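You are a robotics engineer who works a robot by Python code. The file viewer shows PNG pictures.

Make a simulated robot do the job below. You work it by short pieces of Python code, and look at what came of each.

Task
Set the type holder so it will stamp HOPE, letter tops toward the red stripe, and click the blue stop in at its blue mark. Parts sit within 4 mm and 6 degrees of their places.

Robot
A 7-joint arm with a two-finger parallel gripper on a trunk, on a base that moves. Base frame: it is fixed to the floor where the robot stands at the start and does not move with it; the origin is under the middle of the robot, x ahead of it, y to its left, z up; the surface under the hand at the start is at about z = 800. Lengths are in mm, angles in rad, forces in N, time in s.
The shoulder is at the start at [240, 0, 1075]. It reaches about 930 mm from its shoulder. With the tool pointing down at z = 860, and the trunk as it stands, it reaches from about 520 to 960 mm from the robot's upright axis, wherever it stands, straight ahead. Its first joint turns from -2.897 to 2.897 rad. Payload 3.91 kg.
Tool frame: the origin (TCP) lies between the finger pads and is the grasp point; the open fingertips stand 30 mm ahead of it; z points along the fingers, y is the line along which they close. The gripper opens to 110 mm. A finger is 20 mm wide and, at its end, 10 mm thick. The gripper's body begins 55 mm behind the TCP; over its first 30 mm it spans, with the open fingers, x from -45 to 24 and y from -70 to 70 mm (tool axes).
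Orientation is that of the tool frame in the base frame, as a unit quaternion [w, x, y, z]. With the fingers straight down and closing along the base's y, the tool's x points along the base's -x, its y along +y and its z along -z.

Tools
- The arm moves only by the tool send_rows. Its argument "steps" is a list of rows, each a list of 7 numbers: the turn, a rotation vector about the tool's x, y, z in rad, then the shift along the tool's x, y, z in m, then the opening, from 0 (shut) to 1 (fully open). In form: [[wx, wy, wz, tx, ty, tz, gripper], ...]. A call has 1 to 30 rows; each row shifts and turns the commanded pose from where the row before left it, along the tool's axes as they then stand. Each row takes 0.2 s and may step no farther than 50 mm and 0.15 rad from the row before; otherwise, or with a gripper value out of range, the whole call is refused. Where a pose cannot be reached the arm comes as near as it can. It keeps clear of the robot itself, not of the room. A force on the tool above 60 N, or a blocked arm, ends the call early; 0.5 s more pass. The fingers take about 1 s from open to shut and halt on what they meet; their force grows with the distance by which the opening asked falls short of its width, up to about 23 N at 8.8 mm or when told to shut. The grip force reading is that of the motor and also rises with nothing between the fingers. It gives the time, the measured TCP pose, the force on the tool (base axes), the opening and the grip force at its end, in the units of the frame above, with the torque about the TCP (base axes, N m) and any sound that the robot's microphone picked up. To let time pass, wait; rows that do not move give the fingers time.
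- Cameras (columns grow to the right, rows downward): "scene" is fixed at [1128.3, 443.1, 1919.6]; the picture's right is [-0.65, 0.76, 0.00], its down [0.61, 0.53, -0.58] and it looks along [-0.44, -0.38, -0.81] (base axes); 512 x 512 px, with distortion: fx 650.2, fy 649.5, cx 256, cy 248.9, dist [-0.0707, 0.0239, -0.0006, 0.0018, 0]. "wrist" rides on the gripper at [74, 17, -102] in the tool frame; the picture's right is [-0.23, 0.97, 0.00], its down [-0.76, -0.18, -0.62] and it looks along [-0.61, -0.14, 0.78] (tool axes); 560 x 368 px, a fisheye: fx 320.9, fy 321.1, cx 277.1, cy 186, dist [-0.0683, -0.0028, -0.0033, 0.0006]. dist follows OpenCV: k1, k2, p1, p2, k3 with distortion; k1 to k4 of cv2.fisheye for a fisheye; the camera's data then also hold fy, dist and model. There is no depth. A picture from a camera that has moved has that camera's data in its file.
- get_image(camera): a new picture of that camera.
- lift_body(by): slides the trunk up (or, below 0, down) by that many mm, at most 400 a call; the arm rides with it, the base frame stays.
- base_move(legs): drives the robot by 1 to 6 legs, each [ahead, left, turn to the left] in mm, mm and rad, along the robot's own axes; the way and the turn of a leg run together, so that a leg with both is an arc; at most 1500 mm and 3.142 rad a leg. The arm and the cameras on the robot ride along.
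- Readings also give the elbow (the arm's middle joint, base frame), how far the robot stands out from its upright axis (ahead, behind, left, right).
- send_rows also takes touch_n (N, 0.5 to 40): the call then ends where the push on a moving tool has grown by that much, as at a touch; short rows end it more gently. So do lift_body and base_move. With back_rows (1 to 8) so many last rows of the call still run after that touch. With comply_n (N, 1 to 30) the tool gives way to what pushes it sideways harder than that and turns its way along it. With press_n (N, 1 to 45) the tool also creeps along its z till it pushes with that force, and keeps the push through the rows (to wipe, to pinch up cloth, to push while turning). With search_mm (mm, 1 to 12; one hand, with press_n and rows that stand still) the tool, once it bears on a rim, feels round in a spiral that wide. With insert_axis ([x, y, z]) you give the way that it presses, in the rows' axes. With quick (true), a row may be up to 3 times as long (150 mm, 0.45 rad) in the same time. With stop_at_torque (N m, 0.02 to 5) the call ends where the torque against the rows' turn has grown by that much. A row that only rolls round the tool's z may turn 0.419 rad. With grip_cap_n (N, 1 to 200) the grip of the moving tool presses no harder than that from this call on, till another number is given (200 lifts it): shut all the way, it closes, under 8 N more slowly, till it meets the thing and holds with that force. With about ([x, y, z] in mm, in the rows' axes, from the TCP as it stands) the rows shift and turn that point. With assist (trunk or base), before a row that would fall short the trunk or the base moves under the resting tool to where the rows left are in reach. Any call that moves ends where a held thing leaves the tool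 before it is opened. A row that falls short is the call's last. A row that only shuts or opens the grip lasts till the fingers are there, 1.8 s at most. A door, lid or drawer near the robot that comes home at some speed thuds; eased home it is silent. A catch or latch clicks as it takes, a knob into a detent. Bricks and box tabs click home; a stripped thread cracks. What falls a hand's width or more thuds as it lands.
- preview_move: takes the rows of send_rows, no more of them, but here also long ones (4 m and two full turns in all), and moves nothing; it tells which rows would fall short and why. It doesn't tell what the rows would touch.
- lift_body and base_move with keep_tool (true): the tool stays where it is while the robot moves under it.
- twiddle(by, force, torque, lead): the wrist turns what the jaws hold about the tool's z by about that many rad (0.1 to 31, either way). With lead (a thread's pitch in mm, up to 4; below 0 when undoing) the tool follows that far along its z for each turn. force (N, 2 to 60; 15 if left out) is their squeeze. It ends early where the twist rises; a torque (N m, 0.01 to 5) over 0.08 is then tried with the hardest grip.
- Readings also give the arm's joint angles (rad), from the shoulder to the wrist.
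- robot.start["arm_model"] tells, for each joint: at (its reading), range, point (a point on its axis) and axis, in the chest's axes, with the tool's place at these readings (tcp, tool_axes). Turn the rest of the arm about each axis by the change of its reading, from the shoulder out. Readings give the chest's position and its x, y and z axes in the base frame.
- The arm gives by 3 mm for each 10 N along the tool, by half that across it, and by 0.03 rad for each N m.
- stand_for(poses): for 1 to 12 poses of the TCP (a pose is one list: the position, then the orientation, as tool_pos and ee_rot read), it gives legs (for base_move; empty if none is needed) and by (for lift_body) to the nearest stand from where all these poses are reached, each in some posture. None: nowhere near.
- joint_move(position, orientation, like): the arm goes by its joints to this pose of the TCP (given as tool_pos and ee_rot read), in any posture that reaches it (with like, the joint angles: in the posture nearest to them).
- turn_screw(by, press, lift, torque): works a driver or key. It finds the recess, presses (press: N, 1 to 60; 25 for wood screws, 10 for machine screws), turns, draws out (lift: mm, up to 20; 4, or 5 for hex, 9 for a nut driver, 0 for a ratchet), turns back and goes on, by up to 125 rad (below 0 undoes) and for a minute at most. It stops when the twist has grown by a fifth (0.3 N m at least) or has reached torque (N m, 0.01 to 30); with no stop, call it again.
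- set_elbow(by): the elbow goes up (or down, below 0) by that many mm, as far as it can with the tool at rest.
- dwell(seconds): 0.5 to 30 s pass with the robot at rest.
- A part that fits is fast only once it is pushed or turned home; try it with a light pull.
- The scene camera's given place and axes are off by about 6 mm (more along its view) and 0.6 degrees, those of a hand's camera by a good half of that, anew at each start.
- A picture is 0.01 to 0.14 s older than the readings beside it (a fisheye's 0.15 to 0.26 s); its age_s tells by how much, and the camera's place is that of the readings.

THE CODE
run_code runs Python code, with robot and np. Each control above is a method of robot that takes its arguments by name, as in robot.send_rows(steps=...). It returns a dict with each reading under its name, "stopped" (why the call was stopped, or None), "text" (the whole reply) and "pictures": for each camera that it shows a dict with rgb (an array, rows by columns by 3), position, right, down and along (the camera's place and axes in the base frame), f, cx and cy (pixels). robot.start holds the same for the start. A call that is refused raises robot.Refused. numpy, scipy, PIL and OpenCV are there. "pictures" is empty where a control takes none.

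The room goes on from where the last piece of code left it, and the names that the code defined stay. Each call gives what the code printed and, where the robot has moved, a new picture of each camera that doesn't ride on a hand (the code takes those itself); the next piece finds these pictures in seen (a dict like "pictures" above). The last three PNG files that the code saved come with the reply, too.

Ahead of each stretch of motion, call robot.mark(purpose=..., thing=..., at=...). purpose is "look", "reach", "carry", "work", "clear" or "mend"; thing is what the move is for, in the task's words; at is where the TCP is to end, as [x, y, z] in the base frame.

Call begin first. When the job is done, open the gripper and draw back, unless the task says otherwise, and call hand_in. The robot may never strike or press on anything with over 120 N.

Request:
begin()

```text
The code runs in /workdir/runs/start0.
clock: 0.0
tool_pos: [535.3, -293.6, 1071.7]
ee_rot: [0.0, 0.0, 1.0, 0.0]
ft_force: [0.4, -0.5, 0.2]
torque: [-0.01, -0.02, -0.03]
grip_width: 110.2
grasp_force: 0.0
joint angles: [-0.185, 1.693, 1.107, 1.948, 1.269, 1.948, 1.292]
elbow: [595.5, 33.9, 1134.3]
trunk travel left (down, up): [-590.0, 92.0]
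robot x, y, heading: [1.3, -2.3, 0.001]
stands out: [660.0, 340.0, 340.0, 363.0]
chest position: [139.4, 0.2, 1075.6]
chest axes: [[1.0, 0.0, 0.0], [0.0, 1.0, 0.0], [0.0, 0.0, 1.0]]
at 0 s; pictures: scene
```

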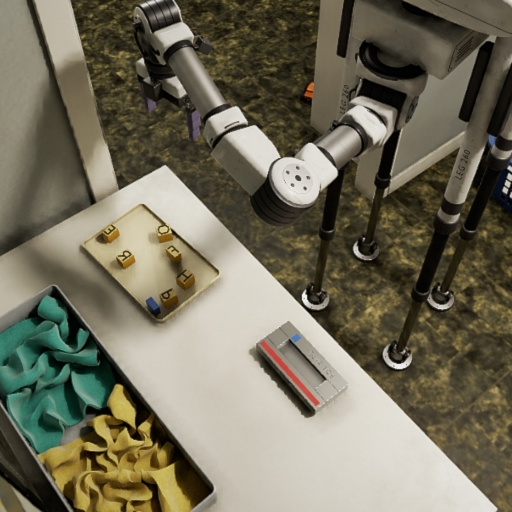

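```python
from PIL import Image
import cv2
print({k:v for k,v in robot.start.items() if k not in('pictures','text')})
s=robot.get_image(camera='scene'); w=robot.get_image(camera='wrist')
print(s.keys()); print(s['text'])
sp=s['pictures']['scene']; wp=w['pictures']['wrist']
print({k:v for k,v in sp.items() if k!='rgb'}); print({k:v for k,v in wp.items() if k!='rgb'})
def crop(rgb,x0,y0,x1,y1,k,name):
    im=Image.fromarray(rgb[y0:y1,x0:x1]).resize(((x1-x0)*k,(y1-y0)*k),Image.BICUBIC); im.save(name)
crop(sp['rgb'],70,190,230,330,6,'a.png'); crop(sp['rgb'],240,305,360,425,8,'b.png'); crop(wp['rgb'],0,0,560,368,2,'c.png')
```

```text
{'stopped': None, 'clock': 0.0, 'tool_pos': [535.3, -293.6, 1071.7], 'ee_rot': [0.0, 0.0, 1.0, 0.0], 'ft_force': [0.4, -0.5, 0.2], 'torque': [-0.01, -0.02, -0.03], 'grip_width': 110.2, 'grasp_force': 0.0, 'joint angles': [-0.185, 1.693, 1.107, 1.948, 1.269, 1.948, 1.292], 'elbow': [595.5, 33.9, 1134.3], 'trunk travel left (down, up)': [-590.0, 92.0], 'robot x, y, heading': [1.3, -2.3, 0.001], 'stands out': [660.0, 340.0, 340.0, 363.0], 'chest position': [139.4, 0.2, 1075.6], 'chest axes': [[1.0, 0.0, 0.0], [0.0, 1.0, 0.0], [0.0, 0.0, 1.0]], 'arm_model': {'at': [-0.185, 1.69245, 1.10636, 1.94814, 1.26868, 1.94831, 1.29172], 'range': [[-2.86234, 2.86234], [-1.15192, 2.16421], [-2.56563, 2.56563], [0.03491, 2.56563], [-2.86234, 2.86234], [-2.00713, 2.00713], [-3.00197, 3.00197]], 'point': [[100.0, 0.0, 100.0], [100.0, 0.0, 0.0], [205.4, 19.7, 13.1], [455.2, 34.4, 59.4], [459.1, -74.1, 111.6], [396.3, -292.9, 201.8], [396.3, -292.9, 131.8]], 'axis': [[0.0, 0.0, -1.0], [0.1839, -0.9829, 0.0], [0.9757, 0.1825, 0.1213], [0.189, -0.4204, -0.8875], [-0.2563, -0.8935, 0.3687], [0.9612, -0.2757, 0.0001], [0.0, -0.0001, -1.0]], 'slides': [False, False, False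, False, False, False, False], 'tcp': [396.3, -292.9, -3.2], 'tool_axes': [[-1.0, 0.0002, 0.0], [0.0002, 1.0, -0.0001], [0.0, -0.0001, -1.0]]}}
dict_keys(['stopped', 'text', 'taken', 'pictures'])
taken
{'position': array([1128.3,  443.1, 1919.6]), 'right': array([-0.6549,  0.7557,  0.    ]), 'down': array([ 0.614 ,  0.5321, -0.583 ]), 'along': array([-0.4406, -0.3818, -0.8125]), 'f': 650.2, 'cx': 256.0, 'cy': 248.9, 'fy': 649.5, 'dist': array([-0.0707,  0.0239, -0.0006,  0.0018,  0.    ]), 'model': 'radial', 'age_s': 0.045}
{'position': array([ 463.3, -275.6, 1174.1]), 'right': array([ 0.228 ,  0.9737, -0.    ]), 'down': array([ 0.7616, -0.1782,  0.6231]), 'along': array([ 0.6067, -0.1421, -0.7821]), 'f': 320.9, 'cx': 277.1, 'cy': 186.0, 'fy': 321.1, 'dist': array([-0.0683, -0.0028, -0.0033,  0.0006]), 'model': 'fisheye', 'age_s': 0.202}
at 0 s; pictures: a.png, b.png, c.png
```

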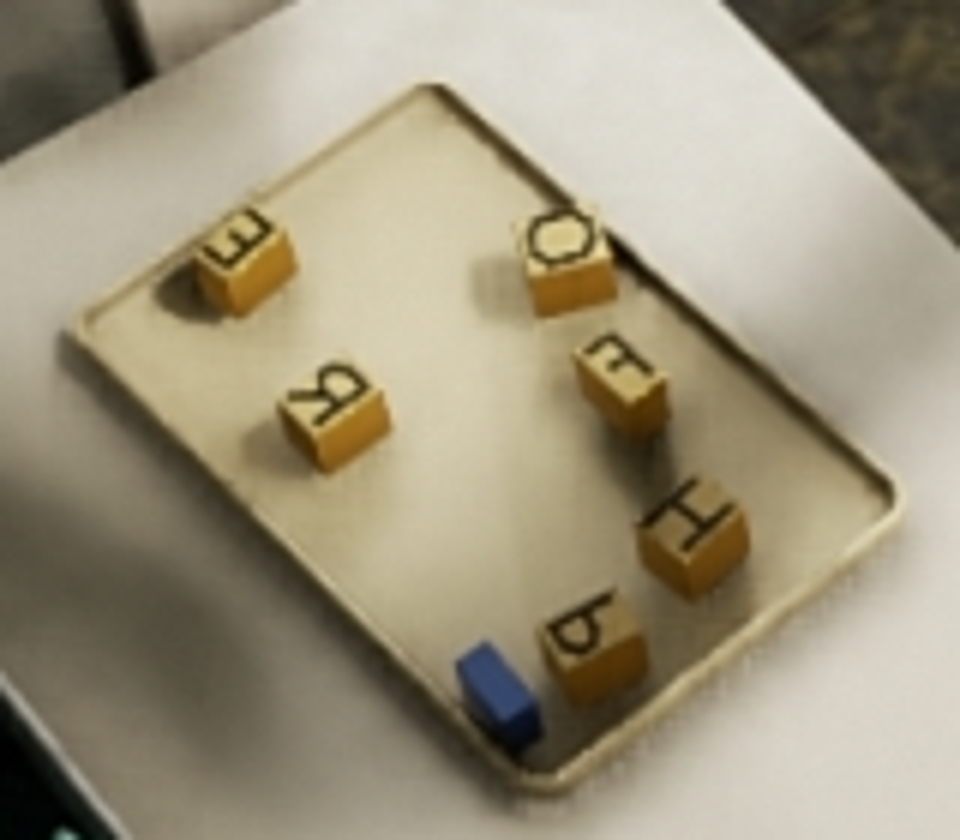

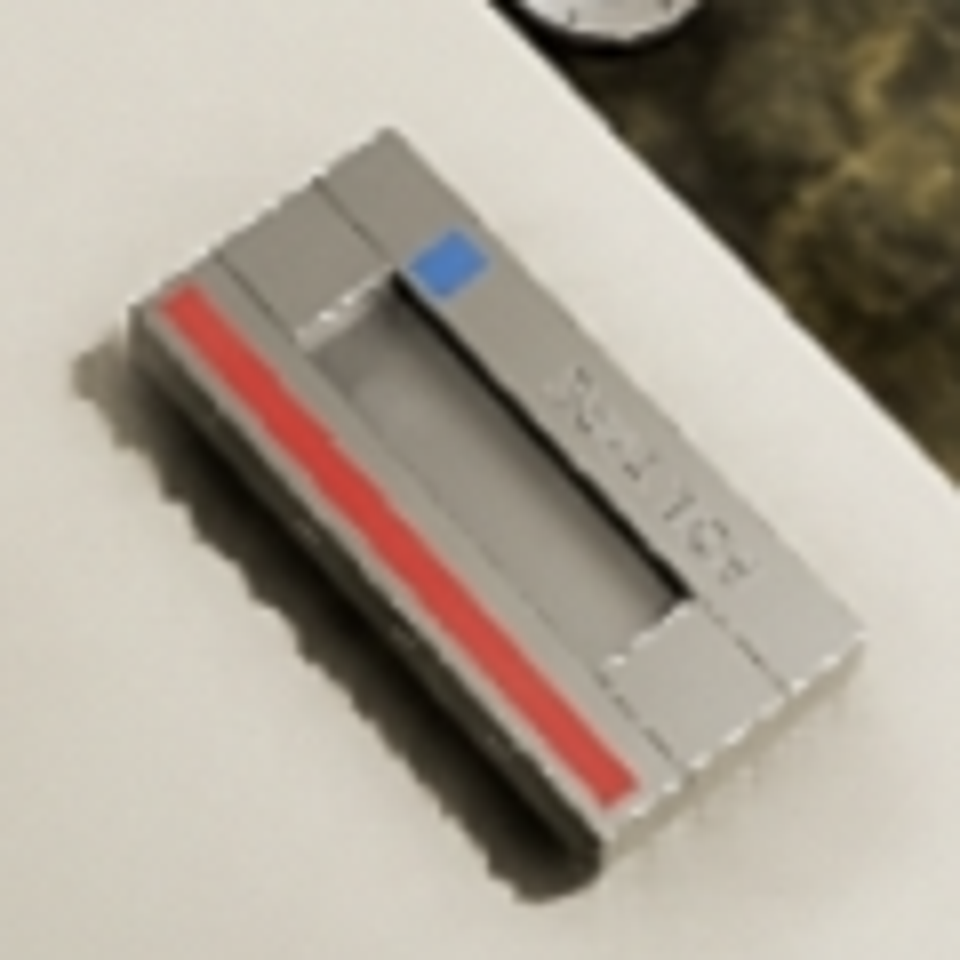

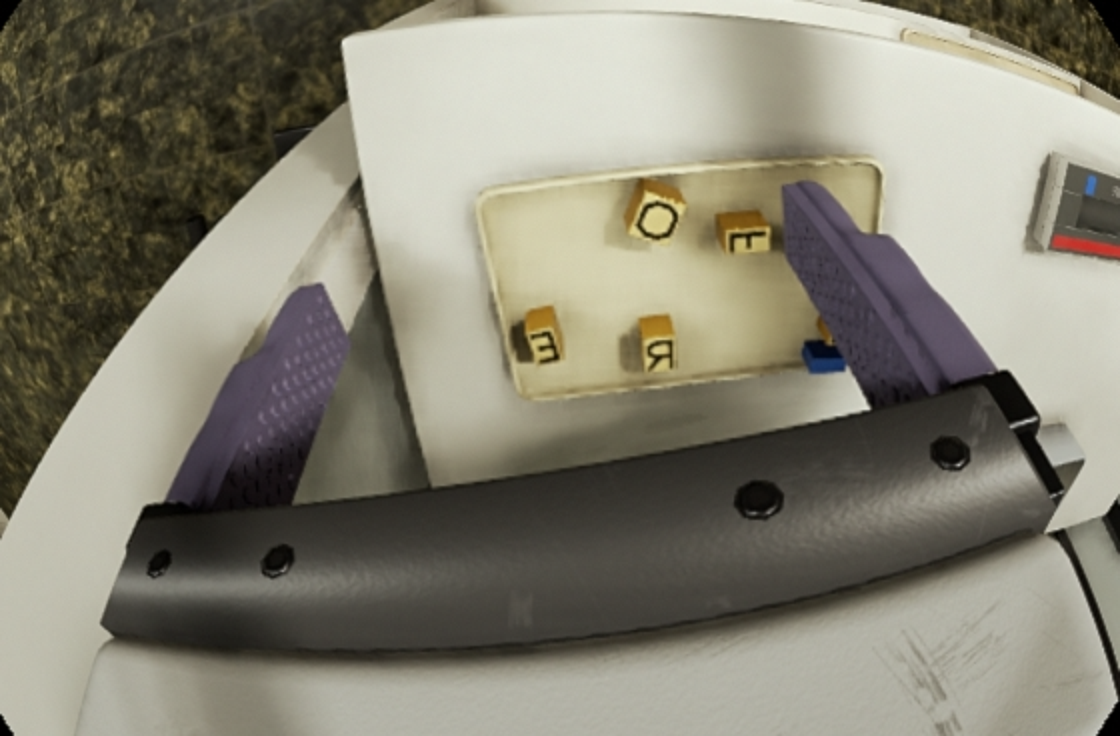

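```python
from scipy.spatial.transform import Rotation as Rot
from PIL import ImageDraw
def camR(p):
    M=np.array([p['right'],p['down'],p['along']],float)
    u,_,vt=np.linalg.svd(M); return u@vt
def Kof(p): return np.array([[p['f'],0,p['cx']],[0,p['fy'],p['cy']],[0,0,1.]])
def proj(p,P):
    P=np.atleast_2d(np.array(P,float)); c=(P-p['position'])@camR(p).T
    d=p['dist']
    if p['model']=='fisheye':
        r=np.hypot(c[:,0],c[:,1]); th=np.arctan2(r,c[:,2]); td=th*(1+d[0]*th**2+d[1]*th**4+d[2]*th**6+d[3]*th**8)
        x=c[:,0]/np.maximum(r,1e-9)*td; y=c[:,1]/np.maximum(r,1e-9)*td
    else:
        a=c[:,0]/c[:,2]; b=c[:,1]/c[:,2]; r2=a*a+b*b; k=1+d[0]*r2+d[1]*r2**2+d[4]*r2**3
        x=a*k+2*d[2]*a*b+d[3]*(r2+2*a*a); y=b*k+d[2]*(r2+2*b*b)+2*d[3]*a*b
    return np.stack([p['f']*x+p['cx'],p['fy']*y+p['cy']],1)
def ray(p,uv):
    uv=np.array(uv,float).reshape(-1,1,2)
    if p['model']=='fisheye': n=cv2.fisheye.undistortPoints(uv,Kof(p),np.array(p['dist'],float))
    else: n=cv2.undistortPoints(uv,Kof(p),np.array(p['dist'],float))
    n=n.reshape(-1,2); d=np.c_[n,np.ones(len(n))]@camR(p); return d/np.linalg.norm(d,axis=1)[:,None]
def hit(p,uv,z):
    d=ray(p,uv); t=(z-p['position'][2])/d[:,2]; return p['position']+d*t[:,None]
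def tri(obs):
    A=np.zeros((3,3));b=np.zeros(3)
    for p,uv in obs:
        d=ray(p,uv)[0]; M=np.eye(3)-np.outer(d,d); A+=M; b+=M@p['position']
    X=np.linalg.solve(A,b); return X,[np.round(proj(p,X)[0]-uv,1) for p,uv in obs]
def ortho(p,xr,yr,z,k,name=None,grid=20):
    # picture: up=+x, left=+y  (as the robot sees the table)
    H=int((xr[1]-xr[0])*k); W=int((yr[1]-yr[0])*k)
    xs=xr[1]-(np.arange(H))/k; ys=yr[1]-(np.arange(W))/k
    X,Y=np.meshgrid(xs,ys,indexing='ij'); uv=proj(p,np.c_[X.ravel(),Y.ravel(),np.full(X.size,z)]).reshape(H,W,2).astype(np.float32)
    a=cv2.remap(p['rgb'],uv[...,0],uv[...,1],cv2.INTER_CUBIC); im=Image.fromarray(a)
    if grid:
        d=ImageDraw.Draw(im)
        for x in np.arange(np.ceil(xr[0]/grid)*grid,xr[1],grid):
            d.text((2,(xr[1]-x)*k-5),'%d'%x,fill=(255,0,255))
            for y in np.arange(np.ceil(yr[0]/grid)*grid,yr[1],grid):
                u,v=(yr[1]-y)*k,(xr[1]-x)*k; d.line([u-2,v,u+2,v],fill=(255,0,255)); d.line([u,v-2,u,v+2],fill=(255,0,255))
        for y in np.arange(np.ceil(yr[0]/grid)*grid,yr[1],grid): d.text(((yr[1]-y)*k-8,2),'%d'%y,fill=(255,0,255))
    if name: im.save(name)
    return im
def sc(u,v,x0,y0,k): return [x0+(u+.5)/k-.5,y0+(v+.5)/k-.5]
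for n,a,b in [('O',(560,237),(657,220)),('R',(327,393),(660,355)),('E',(237,238),(544,347)),('F',(620,362),(746,240))]:
    print(n,tri([(sp,sc(*a,70,190,6)),(wp,sc(*b,0,0,2))]))
print('blue',tri([(sp,sc(448,264,240,305,8)),(wp,sc(1091,185,0,0,2))]))
ortho(sp,(560,820),(-400,200),820,2,'a.png',40); ortho(wp,(560,820),(-400,200),820,2,'b.png',40)
```

```text
O (array([ 629.19897325, -251.52146133,  832.30561999]), [array([-0.8, -0.2]), array([ 0.9, -1.1])])
R (array([ 728.51038277, -263.82227327,  832.48735839]), [array([-0.8, -0.3]), array([ 0.9, -0.9])])
E (array([ 704.13470186, -337.83725106,  832.84352998]), [array([-0.8, -0.4]), array([ 1., -1.])])
F (array([ 653.30116373, -198.02923618,  831.02420412]), [array([-1. , -0.1]), array([ 1.1, -1.2])])
blue (array([643.54655728, 120.61993667, 827.13812796]), [array([-0.4,  0.1]), array([ 0.2, -0.3])])
at 0 s; pictures: a.png, b.png
```

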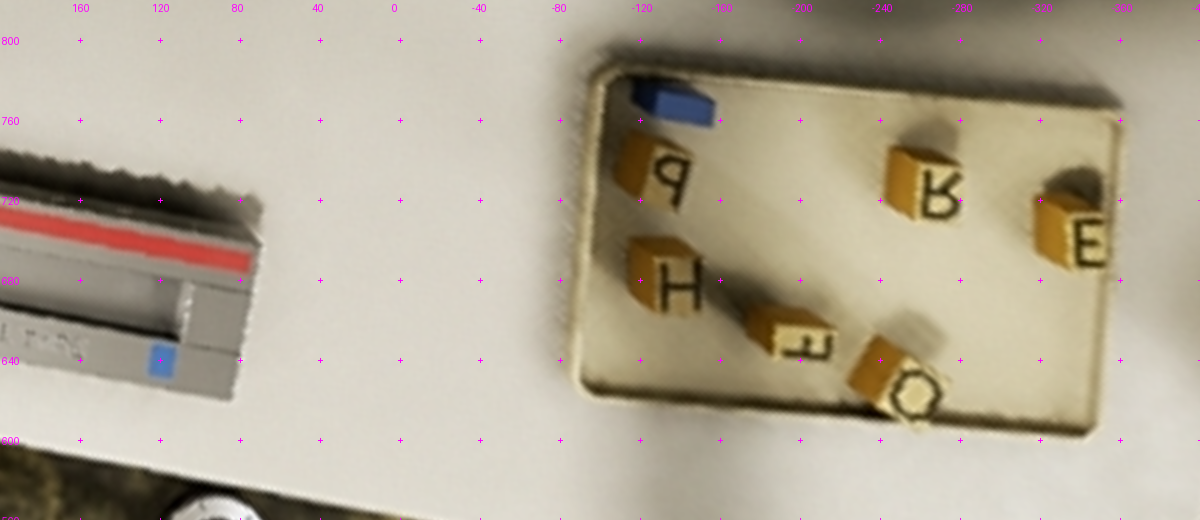

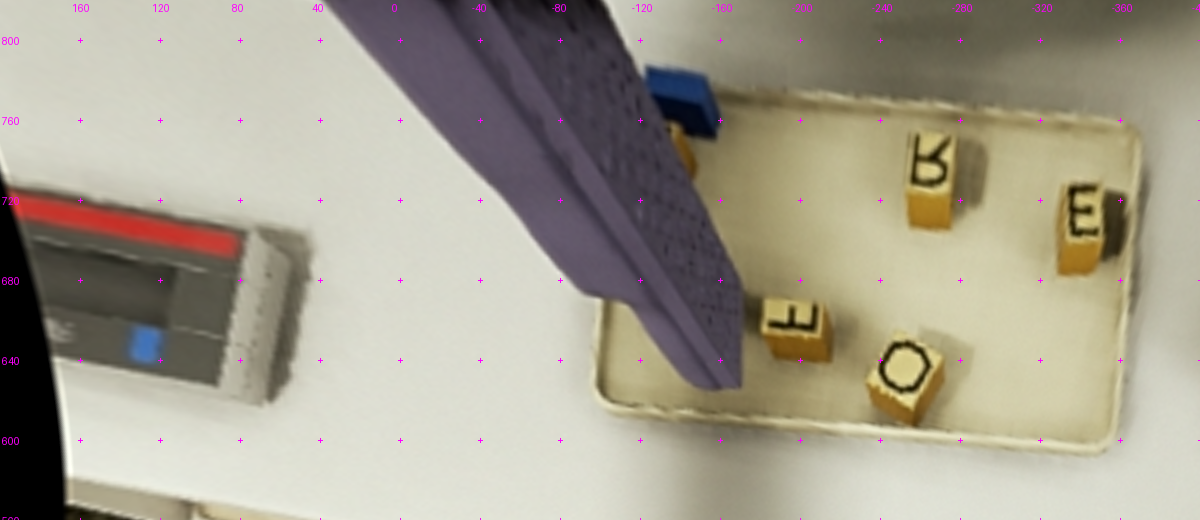

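```python
def avgpic(cam,n=6):
    ps=[robot.get_image(camera=cam)['pictures'][cam] for _ in range(n)]
    p=dict(ps[-1]); p['rgb']=np.mean([q['rgb'].astype(float) for q in ps],0).round().astype(np.uint8); return p
S0=avgpic('scene'); W0=avgpic('wrist')
ortho(S0,(600,760),(60,290),825,5,'a.png',20); ortho(S0,(600,800),(-360,-90),831,4,'b.png',20); ortho(W0,(600,800),(-360,-90),831,4,'c.png',20)
```

```text
at 0 s; pictures: a.png, b.png, c.png
```

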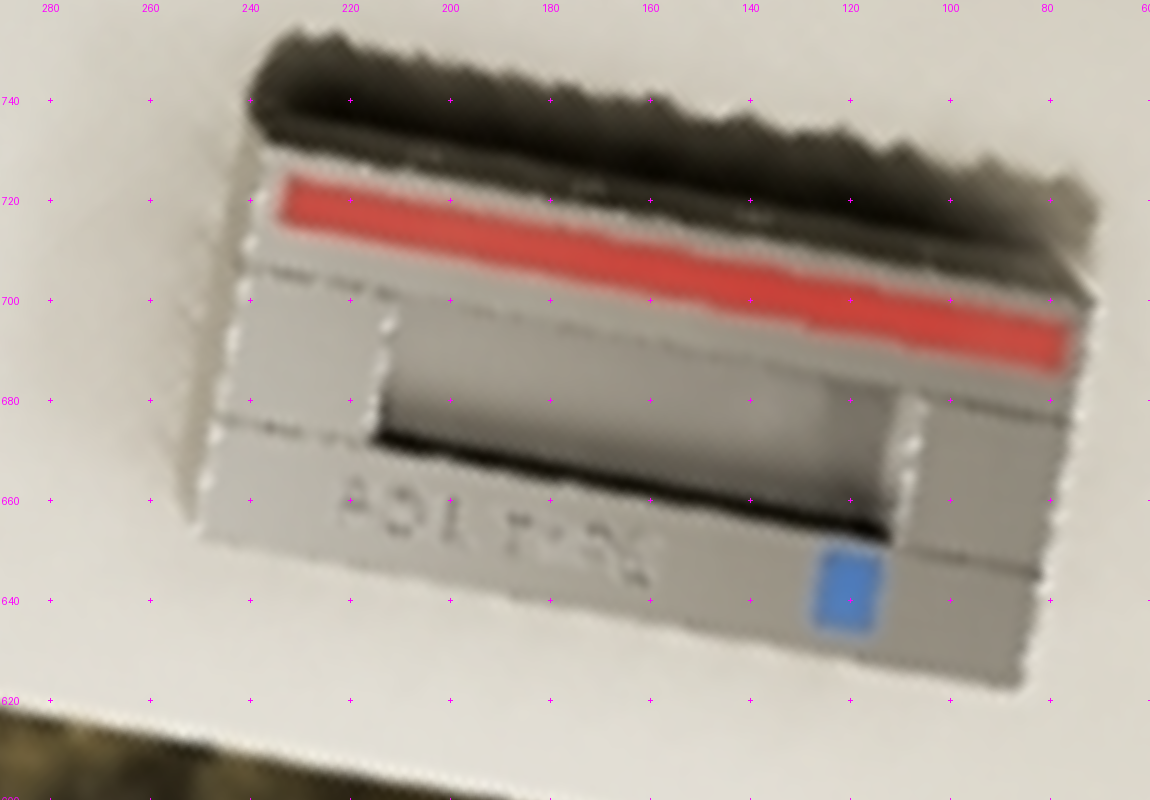

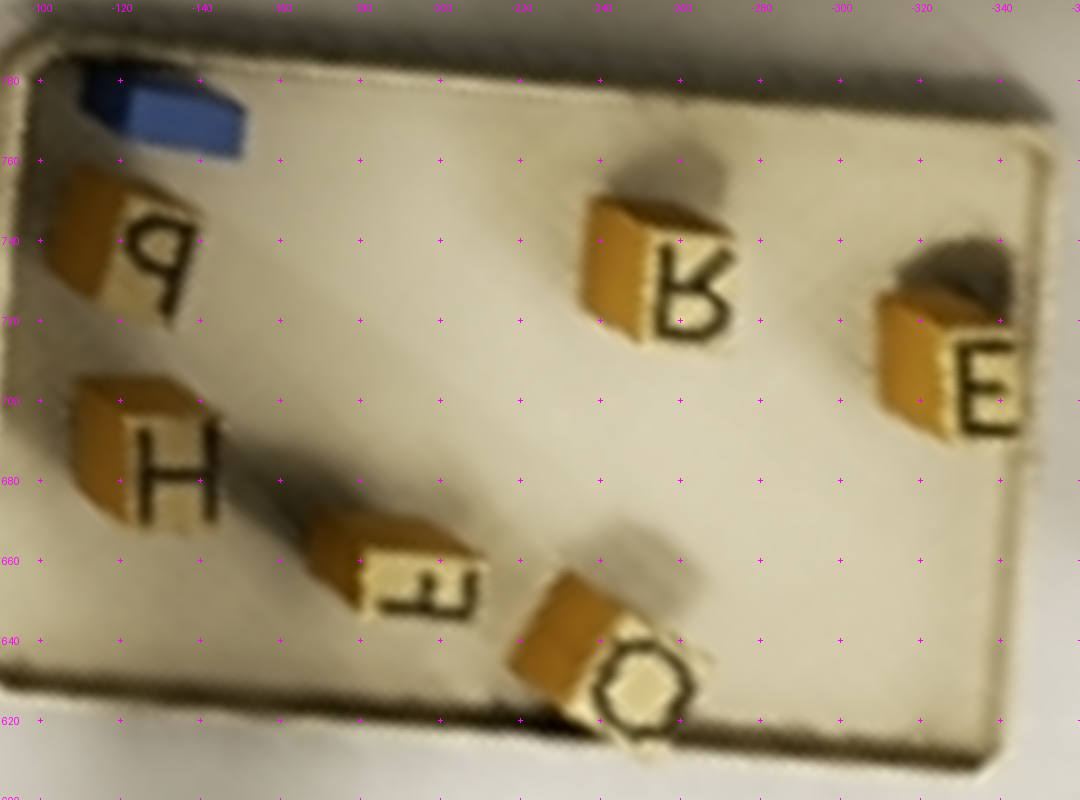

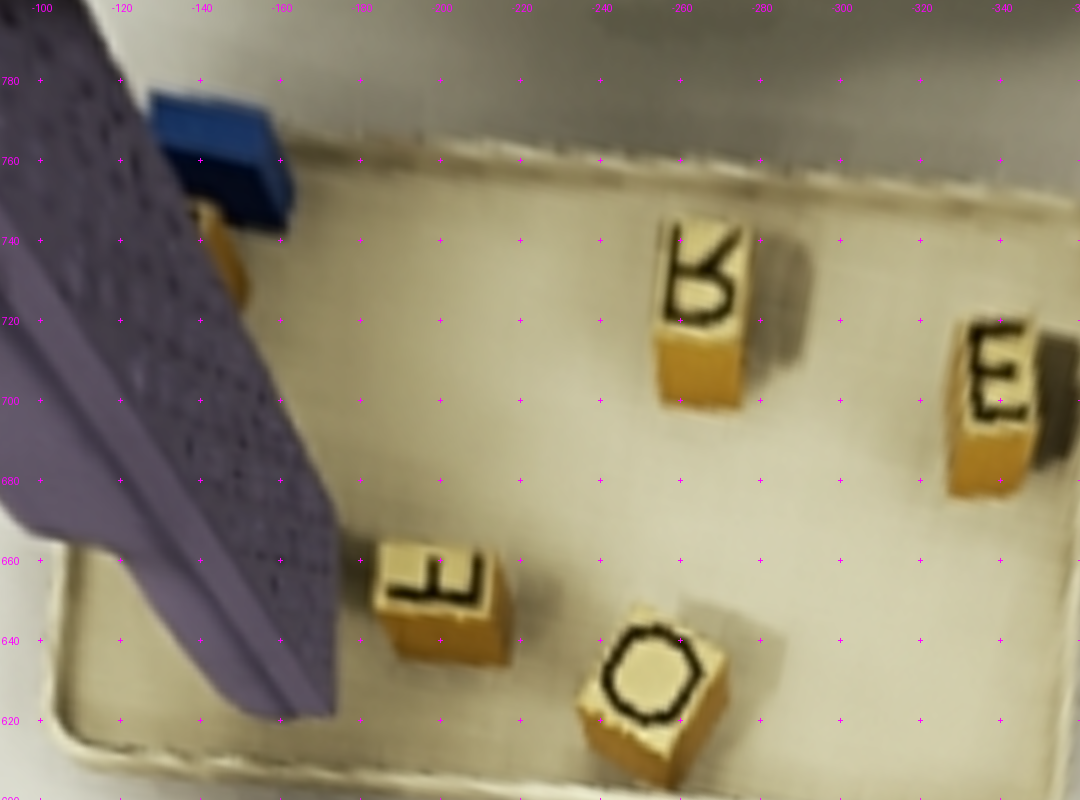

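```python
def q2R(q): return Rot.from_quat([q[1],q[2],q[3],q[0]]).as_matrix()
def R2q(R): q=Rot.from_matrix(R).as_quat(); return [q[3],q[0],q[1],q[2]]
R0=np.diag([-1.,1,-1])
def Ry(deg): return Rot.from_euler('z',deg,degrees=True).as_matrix()@R0
def rows_from(p0,Rr0,poses):
    rows=[];p,R=np.array(p0,float),Rr0
    for (p1,R1,g) in poses:
        p1=np.array(p1,float)
        rows.append([*Rot.from_matrix(R.T@R1).as_rotvec(),*(R.T@(p1-p)/1000),float(g)]); p,R=p1,R1
    return [[float(v) for v in r] for r in rows]
p0=np.array(robot.start['tool_pos'])
for name,poses in [('A',[((704,-338,930),Ry(-92),.5),((704,-338,849),Ry(-92),.5),((704,-338,920),Ry(-92),.5),((690,-70,930),Ry(0),.5),((685,200,920),Ry(79),.5),((685,200,858),Ry(79),.5),((733,-129,920),Ry(75),.5),((733,-129,849),Ry(75),.5)]),
                   ('B',[((704,-338,930),Ry(88),.5),((704,-338,849),Ry(88),.5),((704,-338,920),Ry(88),.5),((690,-70,930),Ry(175),.5),((685,200,920),Ry(259),.5),((685,200,858),Ry(259),.5),((733,-129,920),Ry(255),.5),((733,-129,849),Ry(255),.5)])]:
    r=robot.preview_move(steps=rows_from(p0,R0,poses)); print(name,r)
# finger outlines in the tool frame
def plane_view(p,O,U,V,ur,vr,k,name=None,grid=10):
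    us=ur[0]+np.arange(int((ur[1]-ur[0])*k))/k; vs=vr[0]+np.arange(int((vr[1]-vr[0])*k))/k
    UU,VV=np.meshgrid(us,vs); P=np.array(O,float)+UU.reshape(-1,1)*np.array(U,float)+VV.reshape(-1,1)*np.array(V,float)
    uv=proj(p,P).reshape(*UU.shape,2).astype(np.float32); im=Image.fromarray(cv2.remap(p['rgb'],uv[...,0],uv[...,1],cv2.INTER_CUBIC))
    if grid:
        d=ImageDraw.Draw(im)
        for u in np.arange(np.ceil(ur[0]/grid)*grid,ur[1],grid):
            d.text(((u-ur[0])*k-5,2),'%d'%u,fill=(255,0,255))
            for v in np.arange(np.ceil(vr[0]/grid)*grid,vr[1],grid):
                a,b=(u-ur[0])*k,(v-vr[0])*k; d.line([a-2,b,a+2,b],fill=(255,0,255)); d.line([a,b-2,a,b+2],fill=(255,0,255))
        for v in np.arange(np.ceil(vr[0]/grid)*grid,vr[1],grid): d.text((2,(v-vr[0])*k-5),'%d'%v,fill=(255,0,255))
    if name: im.save(name)
    return im
def hcat(ims,name):
    W=sum(i.width for i in ims);H=max(i.height for i in ims);o=Image.new('RGB',(W,H));x=0
    for i in ims:o.paste(i,(x,0));x+=i.width
    o.save(name)
hcat([plane_view(W0,p0+R0@[0,y,0],R0[:,0],R0[:,2],(-35,35),(-50,45),8) for y in(-55,55)],'a.png')
crop(S0['rgb'],0,0,512,512,2,'b.png')
print(hit(S0,[[165,166],[0,256],[497,511],[118,190]],800)); print(hit(S0,[[53,285],[215,490]],860),hit(S0,[[53,285],[215,490]],900))
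```

```text
A {'stopped': None, 'text': 'would fall short: row 1, 2, 3, 4 (row 1: joint 7 at its end (1 is at the shoulder); short by 39.0 mm and 0.279 rad; another posture of the arm reaches the last pose; with assist the robot looks for a place from which the rows are in reach)', 'would fall short': 'row 1, 2, 3, 4 (row 1: joint 7 at its end (1 is at the shoulder); short by 39.0 mm and 0.279 rad; another posture of the arm reaches the last pose; with assist the robot looks for a place from which the rows are in reach)', 'pictures': {}}
B {'stopped': None, 'text': 'every row is in reach', 'every row is in reach': '', 'pictures': {}}
[[ 480.09154152 -400.57688371  800.        ]
 [ 892.4441724  -482.75912305  800.        ]
 [ 665.54666688  573.11480887  800.        ]
 [ 602.24020418 -428.8535324   800.        ]]
[[ 877.74141243 -296.54803421  860.        ]
 [ 955.36561118  206.24875605  860.        ]] [[ 887.20002276 -268.62625112  900.        ]
 [ 961.89390068  215.18991286  900.        ]]
at 0 s; pictures: scene, a.png, b.png
```

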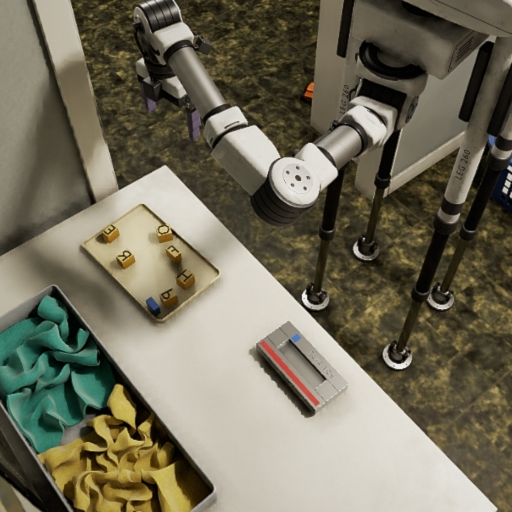

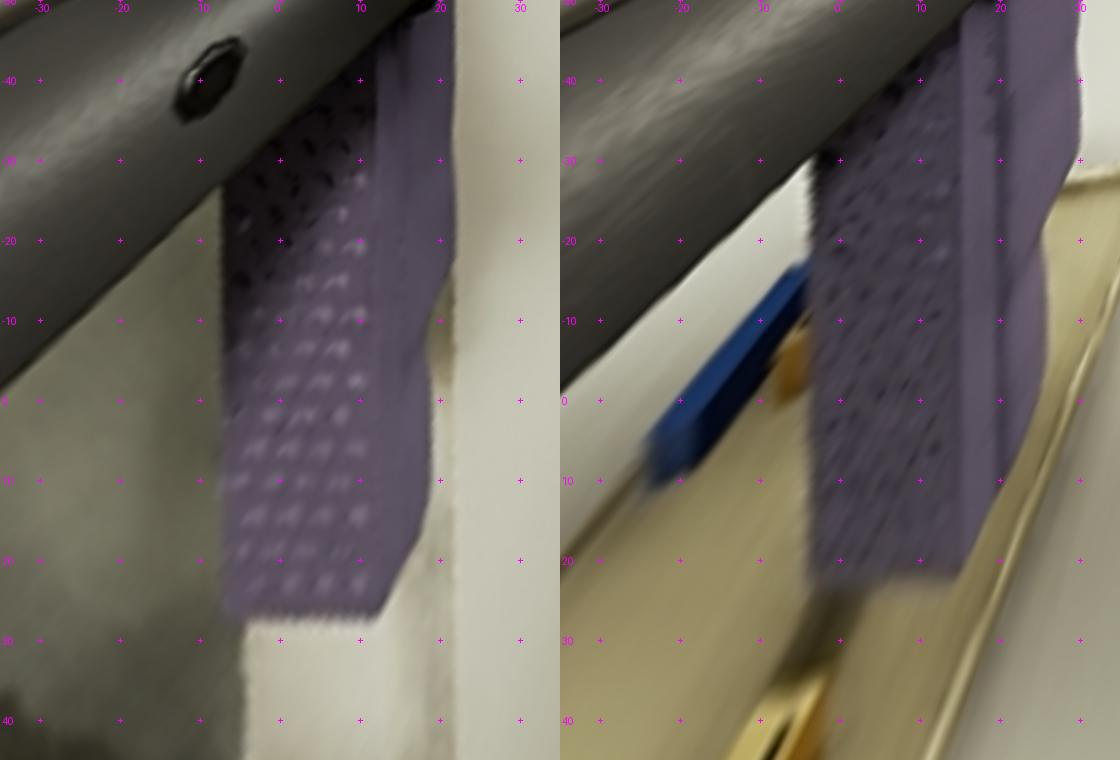

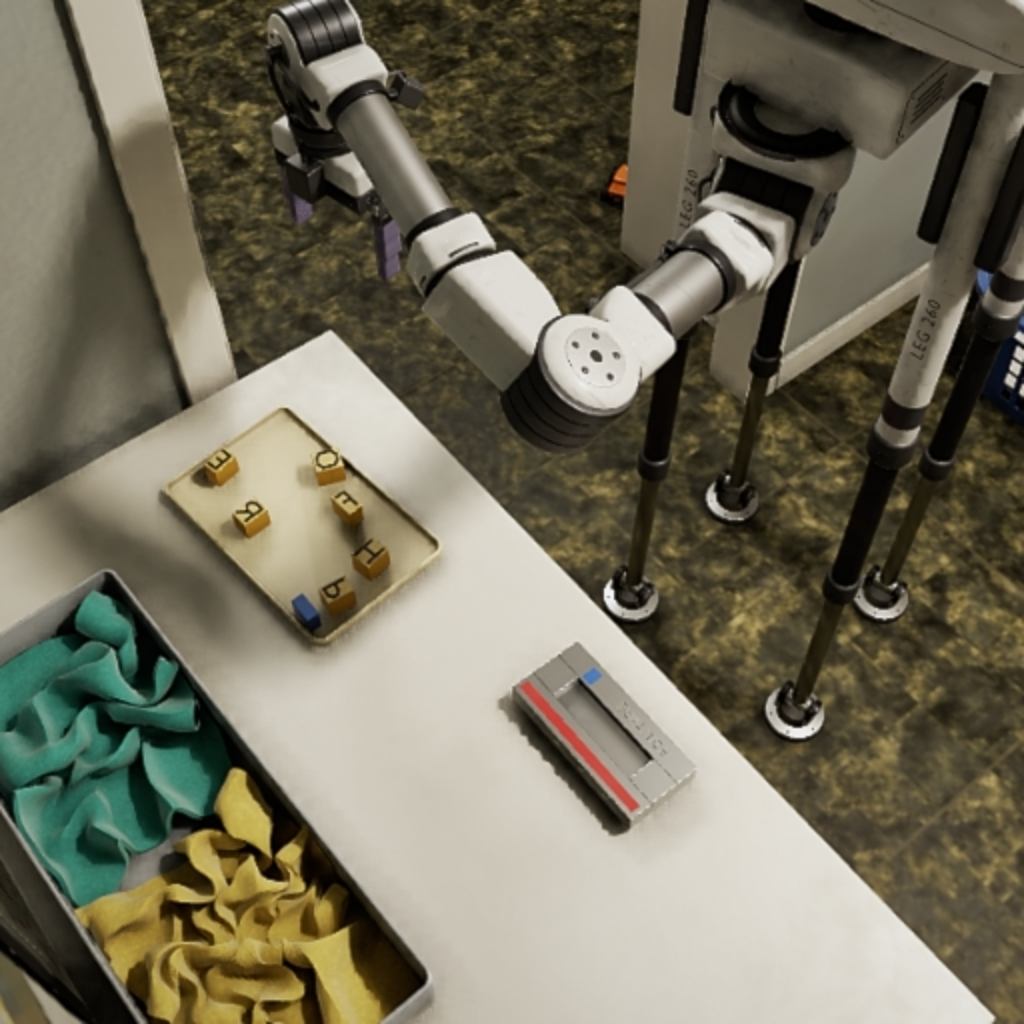

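```python
def az(p,uvs):
    d=ray(p,uvs); return np.degrees(np.arctan2(d[:,1],d[:,0]))
print('scene outer',az(S0,[[70,2],[100,125],[117,186]]),'inner',az(S0,[[31,2],[70,128],[95,200]]))
print('wrist outer',az(W0,[[2,250],[60,156],[140,80]]),'inner',az(W0,[[120,172],[150,128],[178,95]]))
def inter(a,b):
    d1=np.array([np.cos(np.radians(a)),np.sin(np.radians(a))]);d2=np.array([np.cos(np.radians(b)),np.sin(np.radians(b))])
    t=np.linalg.solve(np.c_[d1,-d2],W0['position'][:2]-S0['position'][:2]); return S0['position'][:2]+t[0]*d1
print(inter(az(S0,[[100,125]])[0],az(W0,[[60,156]])[0]),inter(az(S0,[[70,128]])[0],az(W0,[[150,128]])[0]))
crop(W0['rgb'],0,0,280,368,3,'a.png'); crop(S0['rgb'],110,0,240,160,6,'b.png')
```

```text
scene outer [-121.10335887 -120.96926538 -121.10773822] inner [-117.61538979 -117.64824055 -117.95536504]
wrist outer [-70.2270045  -71.09660994 -69.13980544] inner [-56.10810931 -55.62673496 -54.09643654]
[ 548.19954674 -523.52341606] [ 626.67899209 -514.44800278]
at 0 s; pictures: a.png, b.png
```

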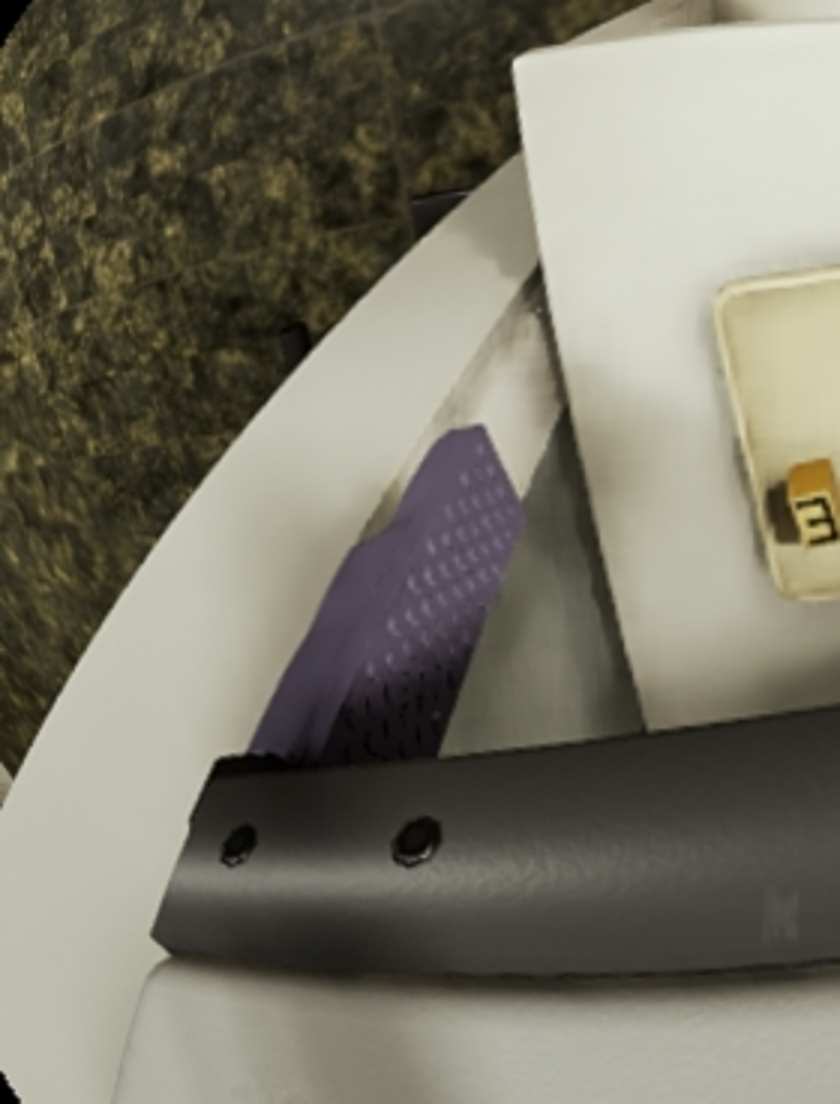

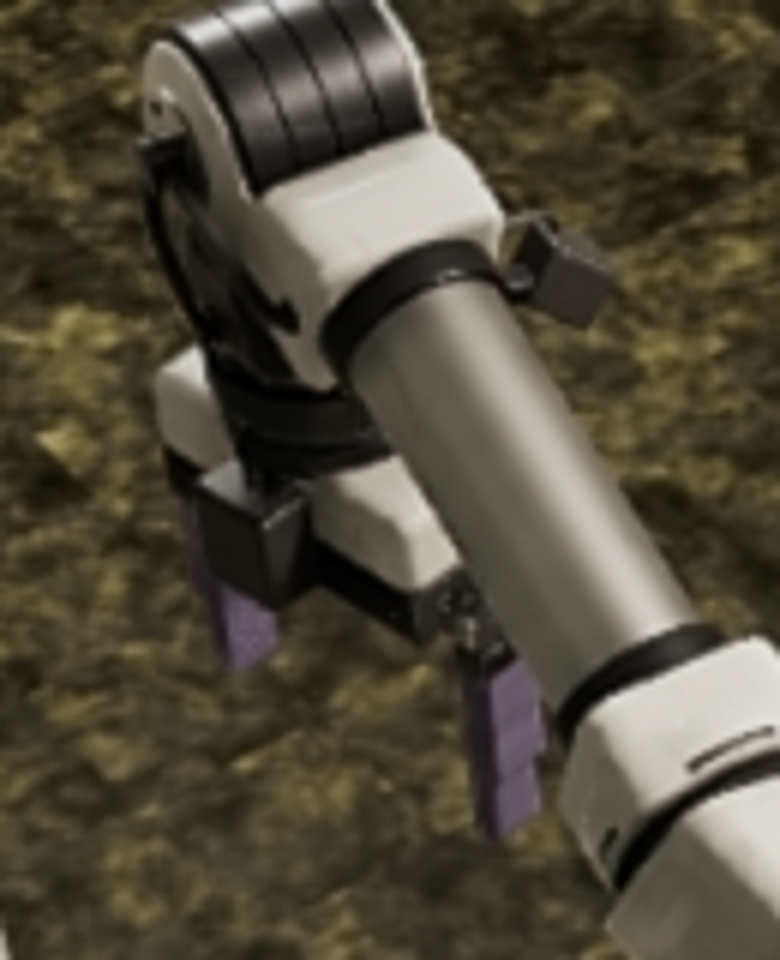

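```python
from math import comb
state={'p':p0.copy(),'R':R0.copy(),'yaw':0.,'g':110.,'r':robot.start}
LOG=[];PICS={}
def yaw_of(R,near):
    M=R@R0.T; y=np.degrees(np.arctan2(M[1,0],M[0,0])); return y+360*np.round((near-y)/360)
def upd(r,show=True):
    state['r']=r; state['p']=np.array(r['tool_pos'],float); state['R']=q2R(r['ee_rot']); state['yaw']=yaw_of(state['R'],state['yaw']); LOG.append(r)
    if show: print('t',r['clock'],'p',r['tool_pos'],'yaw %.2f'%state['yaw'],'z-axis',np.round(state['R'][:,2],4),'F',r['ft_force'],'T',r['torque'],'w',r['grip_width'],'gf',r['grasp_force'],'stop',r['stopped'],{k:v for k,v in r.items() if k not in robot.start},'j',r['joint angles'])
def bez(C,s):
    n=len(C)-1; return sum(comb(n,i)*np.outer((1-s)**(n-i)*s**i,C[i]) for i in range(n+1))
def plan(target,yaw=None,g=None,via=(),vmax=40,wmax=0.14,turn=(0,1),grip=(0,1),nmin=2):
    p,y0,g0=state['p'],state['yaw'],state['g']; yaw=y0 if yaw is None else yaw; g=g0 if g is None else g
    C=[p]+[np.array(v,float) for v in via]+[np.array(target,float)]
    s=np.linspace(0,1,801); P=bez(C,s); L=np.r_[0,np.cumsum(np.linalg.norm(np.diff(P,axis=0),axis=1))]; f=L/max(L[-1],1e-9) if L[-1]>1e-6 else s
    Y=y0+(yaw-y0)*np.clip((f-turn[0])/(turn[1]-turn[0]),0,1); G=g0+(g-g0)*np.clip((f-grip[0])/(grip[1]-grip[0]),0,1)
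    cost=np.r_[0,np.cumsum(np.maximum(np.diff(L)/vmax,np.abs(np.radians(np.diff(Y)))/wmax)+1e-9)]
    n=nmin
    while True:
        prof=np.minimum(1,np.minimum(np.arange(1,n+1),np.arange(n,0,-1))/3.)
        if prof.sum()>=cost[-1]: break
        n+=1
    c=np.cumsum(prof)/prof.sum()*cost[-1]
    poses=[([np.interp(ci,cost,P[:,j]) for j in range(3)],Ry(np.interp(ci,cost,Y)),np.interp(ci,cost,G)/110) for ci in c]
    return poses,yaw,g
def go(target,yaw=None,g=None,kw={},**k):
    poses,yaw,g=plan(target,yaw,g,**k)
    rows=rows_from(state.get('cp',state['p']),state.get('cR',state['R']),poses)
    assert len(rows)<=30,len(rows)
    r=robot.send_rows(steps=rows,**kw); state['yaw']=yaw; state['g']=g; upd(r); return r
def snap(name,n=4):
    p=avgpic('wrist',n); p['tp']=state['p'].copy(); p['tR']=state['R'].copy(); p['w']=state['r']['grip_width']; PICS[name]=p; return p
W0['tp']=p0.copy();W0['tR']=R0.copy();W0['w']=110.2;PICS['W0']=W0
robot.mark(purpose='reach',thing='letter E',at=[705,-337,849])
r=go([705,-337,905],yaw=88,g=50,via=[(700,-337,1020)],turn=(0,.9),grip=(0,.8))
print(r['text'])
W1=snap('W1'); crop(W1['rgb'],0,0,560,368,2,'a.png'); ortho(W1,(600,800),(-360,-90),831,4,'b.png',20)
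```

```text
t 3.2 p [705.5, -337.4, 904.7] yaw 88.05 z-axis [-0.0056  0.0029 -1.    ] F [-0.4, -0.1, -0.6] T [-0.01, 0.0, 0.02] w 50.1 gf 0.1 stop None {"joints allow a turn about the tool's z of": [2.618, -3.316]} j [-0.119, 1.714, 1.637, 1.491, 1.419, 1.518, 0.241]
clock: 3.2
tool_pos: [705.5, -337.4, 904.7]
ee_rot: [-0.001, -0.695, 0.719, 0.003]
ft_force: [-0.4, -0.1, -0.6]
torque: [-0.01, 0.0, 0.02]
grip_width: 50.1
grasp_force: 0.1
joint angles: [-0.119, 1.714, 1.637, 1.491, 1.419, 1.518, 0.241]
elbow: [599.2, 8.3, 1124.6]
joints allow a turn about the tool's z of: [2.618, -3.316]
trunk travel left (down, up): [-590.0, 92.0]
robot x, y, heading: [1.3, -2.3, 0.001]
stands out: [763.0, 340.0, 340.0, 438.0]
chest position: [139.5, 0.2, 1076.1]
chest axes: [[1.0, 0.0, -0.0001], [0.0, 1.0, 0.0], [0.0001, 0.0, 1.0]]
at 3 s; pictures: scene, a.png, b.png
```

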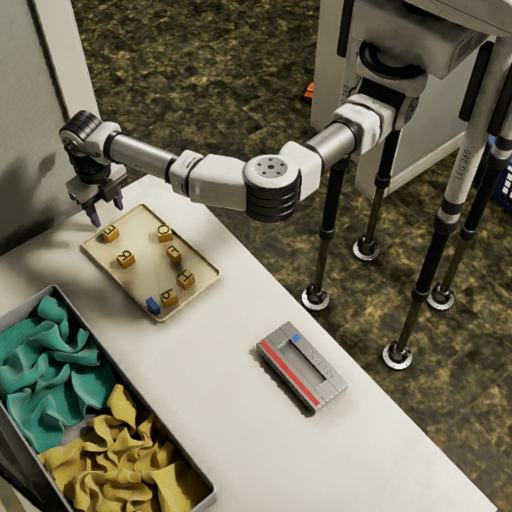

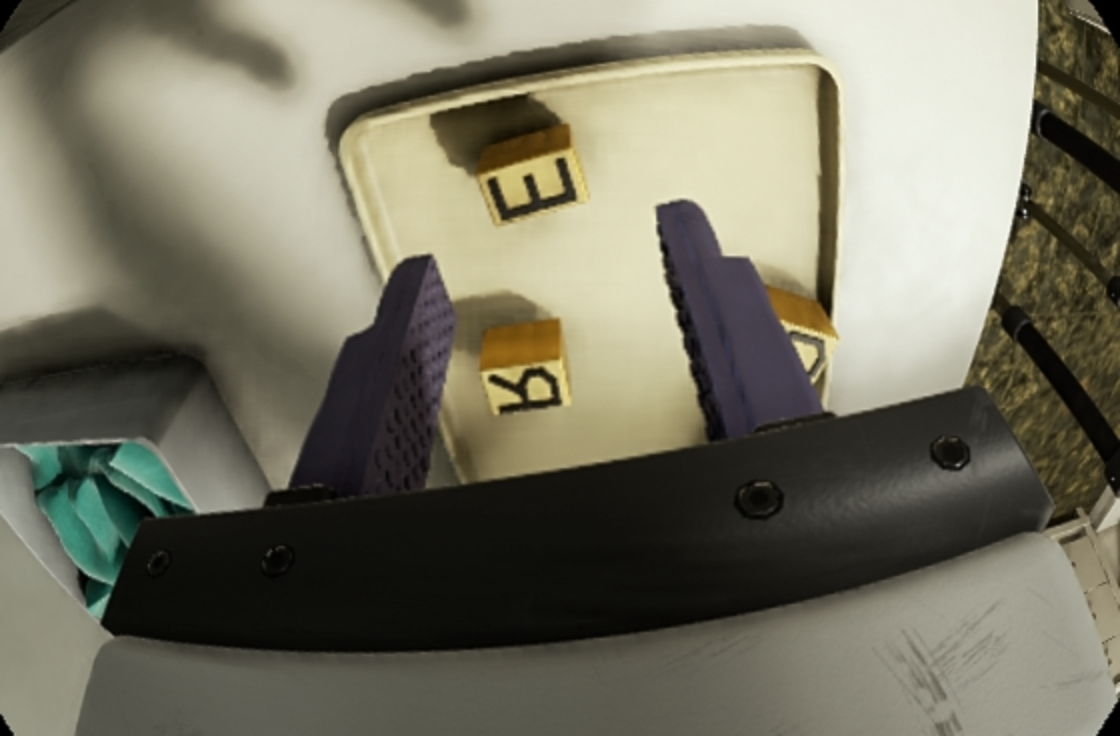

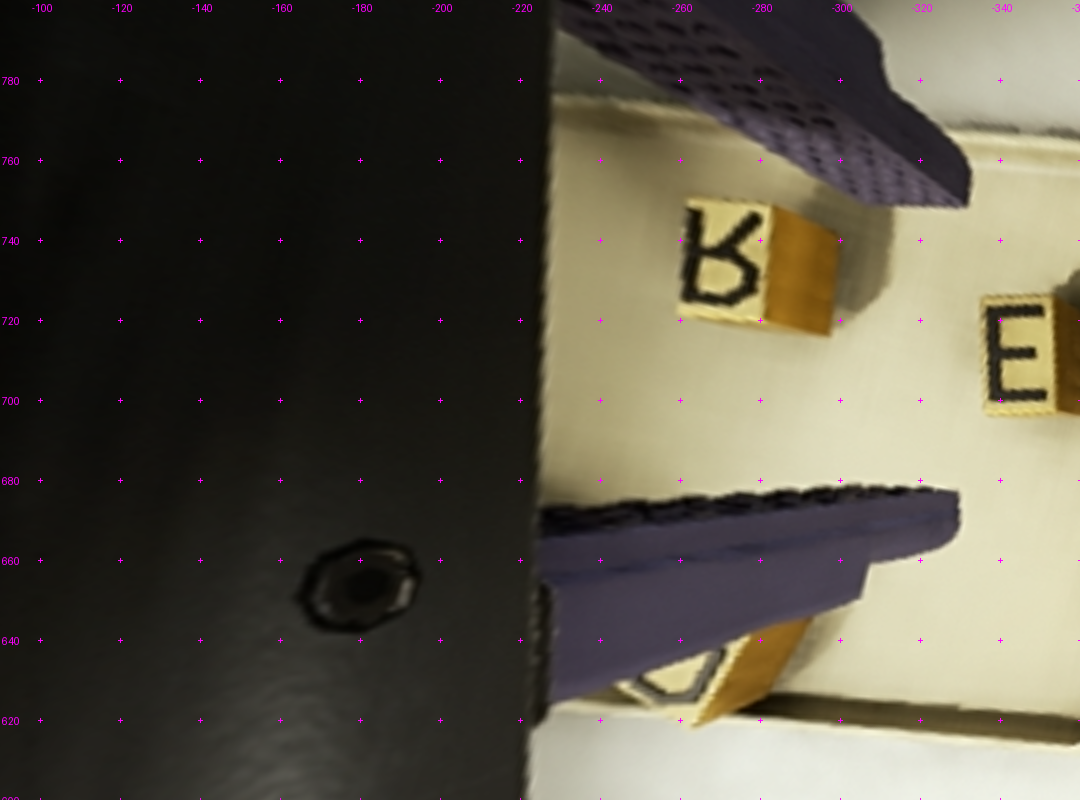

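```python
def zoom(p,x0,y0,x1,y1,k,name=None,pts=None,gamma=1.,lines=None,step=10):
    a=p['rgb'][y0:y1,x0:x1]
    if gamma!=1: a=(255*(a/255.)**gamma).astype(np.uint8)
    im=Image.fromarray(a).resize(((x1-x0)*k,(y1-y0)*k),Image.BICUBIC); d=ImageDraw.Draw(im)
    T=lambda u,v:((u-x0+.5)*k-.5,(v-y0+.5)*k-.5)
    for u in range(-(-x0//step)*step,x1,step):
        d.text((T(u,0)[0]-8,2),str(u),fill=(255,0,255))
        for v in range(-(-y0//step)*step,y1,step):
            a_,b_=T(u,v); d.line([a_-2,b_,a_+2,b_],fill=(255,0,255)); d.line([a_,b_-2,a_,b_+2],fill=(255,0,255))
    for v in range(-(-y0//step)*step,y1,step): d.text((2,T(0,v)[1]-5),str(v),fill=(255,0,255))
    if pts is not None:
        for u,v in pts: a_,b_=T(u,v); d.ellipse([a_-2,b_-2,a_+2,b_+2],outline=(0,255,0))
    if lines is not None:
        for L in lines: d.line([c for u,v in L for c in T(u,v)],fill=(0,255,255))
    if name: im.save(name)
    return im
hcat([zoom(W1,230,55,300,120,10),zoom(W1,230,150,295,215,10)],'a.png')
hcat([zoom(W0,255,145,290,190,10),zoom(W0,310,148,345,193,10),zoom(W0,308,83,348,128,10),zoom(W0,352,95,392,140,10)],'b.png')
hcat([zoom(W1,195,120,235,180,9,gamma=.6),zoom(W1,320,92,360,152,9,gamma=.6),zoom(W0,140,135,180,195,9,gamma=.6),zoom(W0,382,82,422,142,9,gamma=.6)],'c.png')
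for p in (W0,W1): print(p['tR'].T@(p['position']-p['tp']), (camR(p)@p['tR']).round(4))
```

```text
[  72.    18.  -102.4] [[-2.280e-01  9.737e-01  1.000e-04]
 [-7.616e-01 -1.783e-01 -6.231e-01]
 [-6.067e-01 -1.421e-01  7.821e-01]]
[  74.78502114   16.05206421 -103.61482446] [[-2.269e-01  9.739e-01  9.000e-04]
 [-7.627e-01 -1.771e-01 -6.221e-01]
 [-6.057e-01 -1.418e-01  7.829e-01]]
at 3 s; pictures: a.png, b.png, c.png
```

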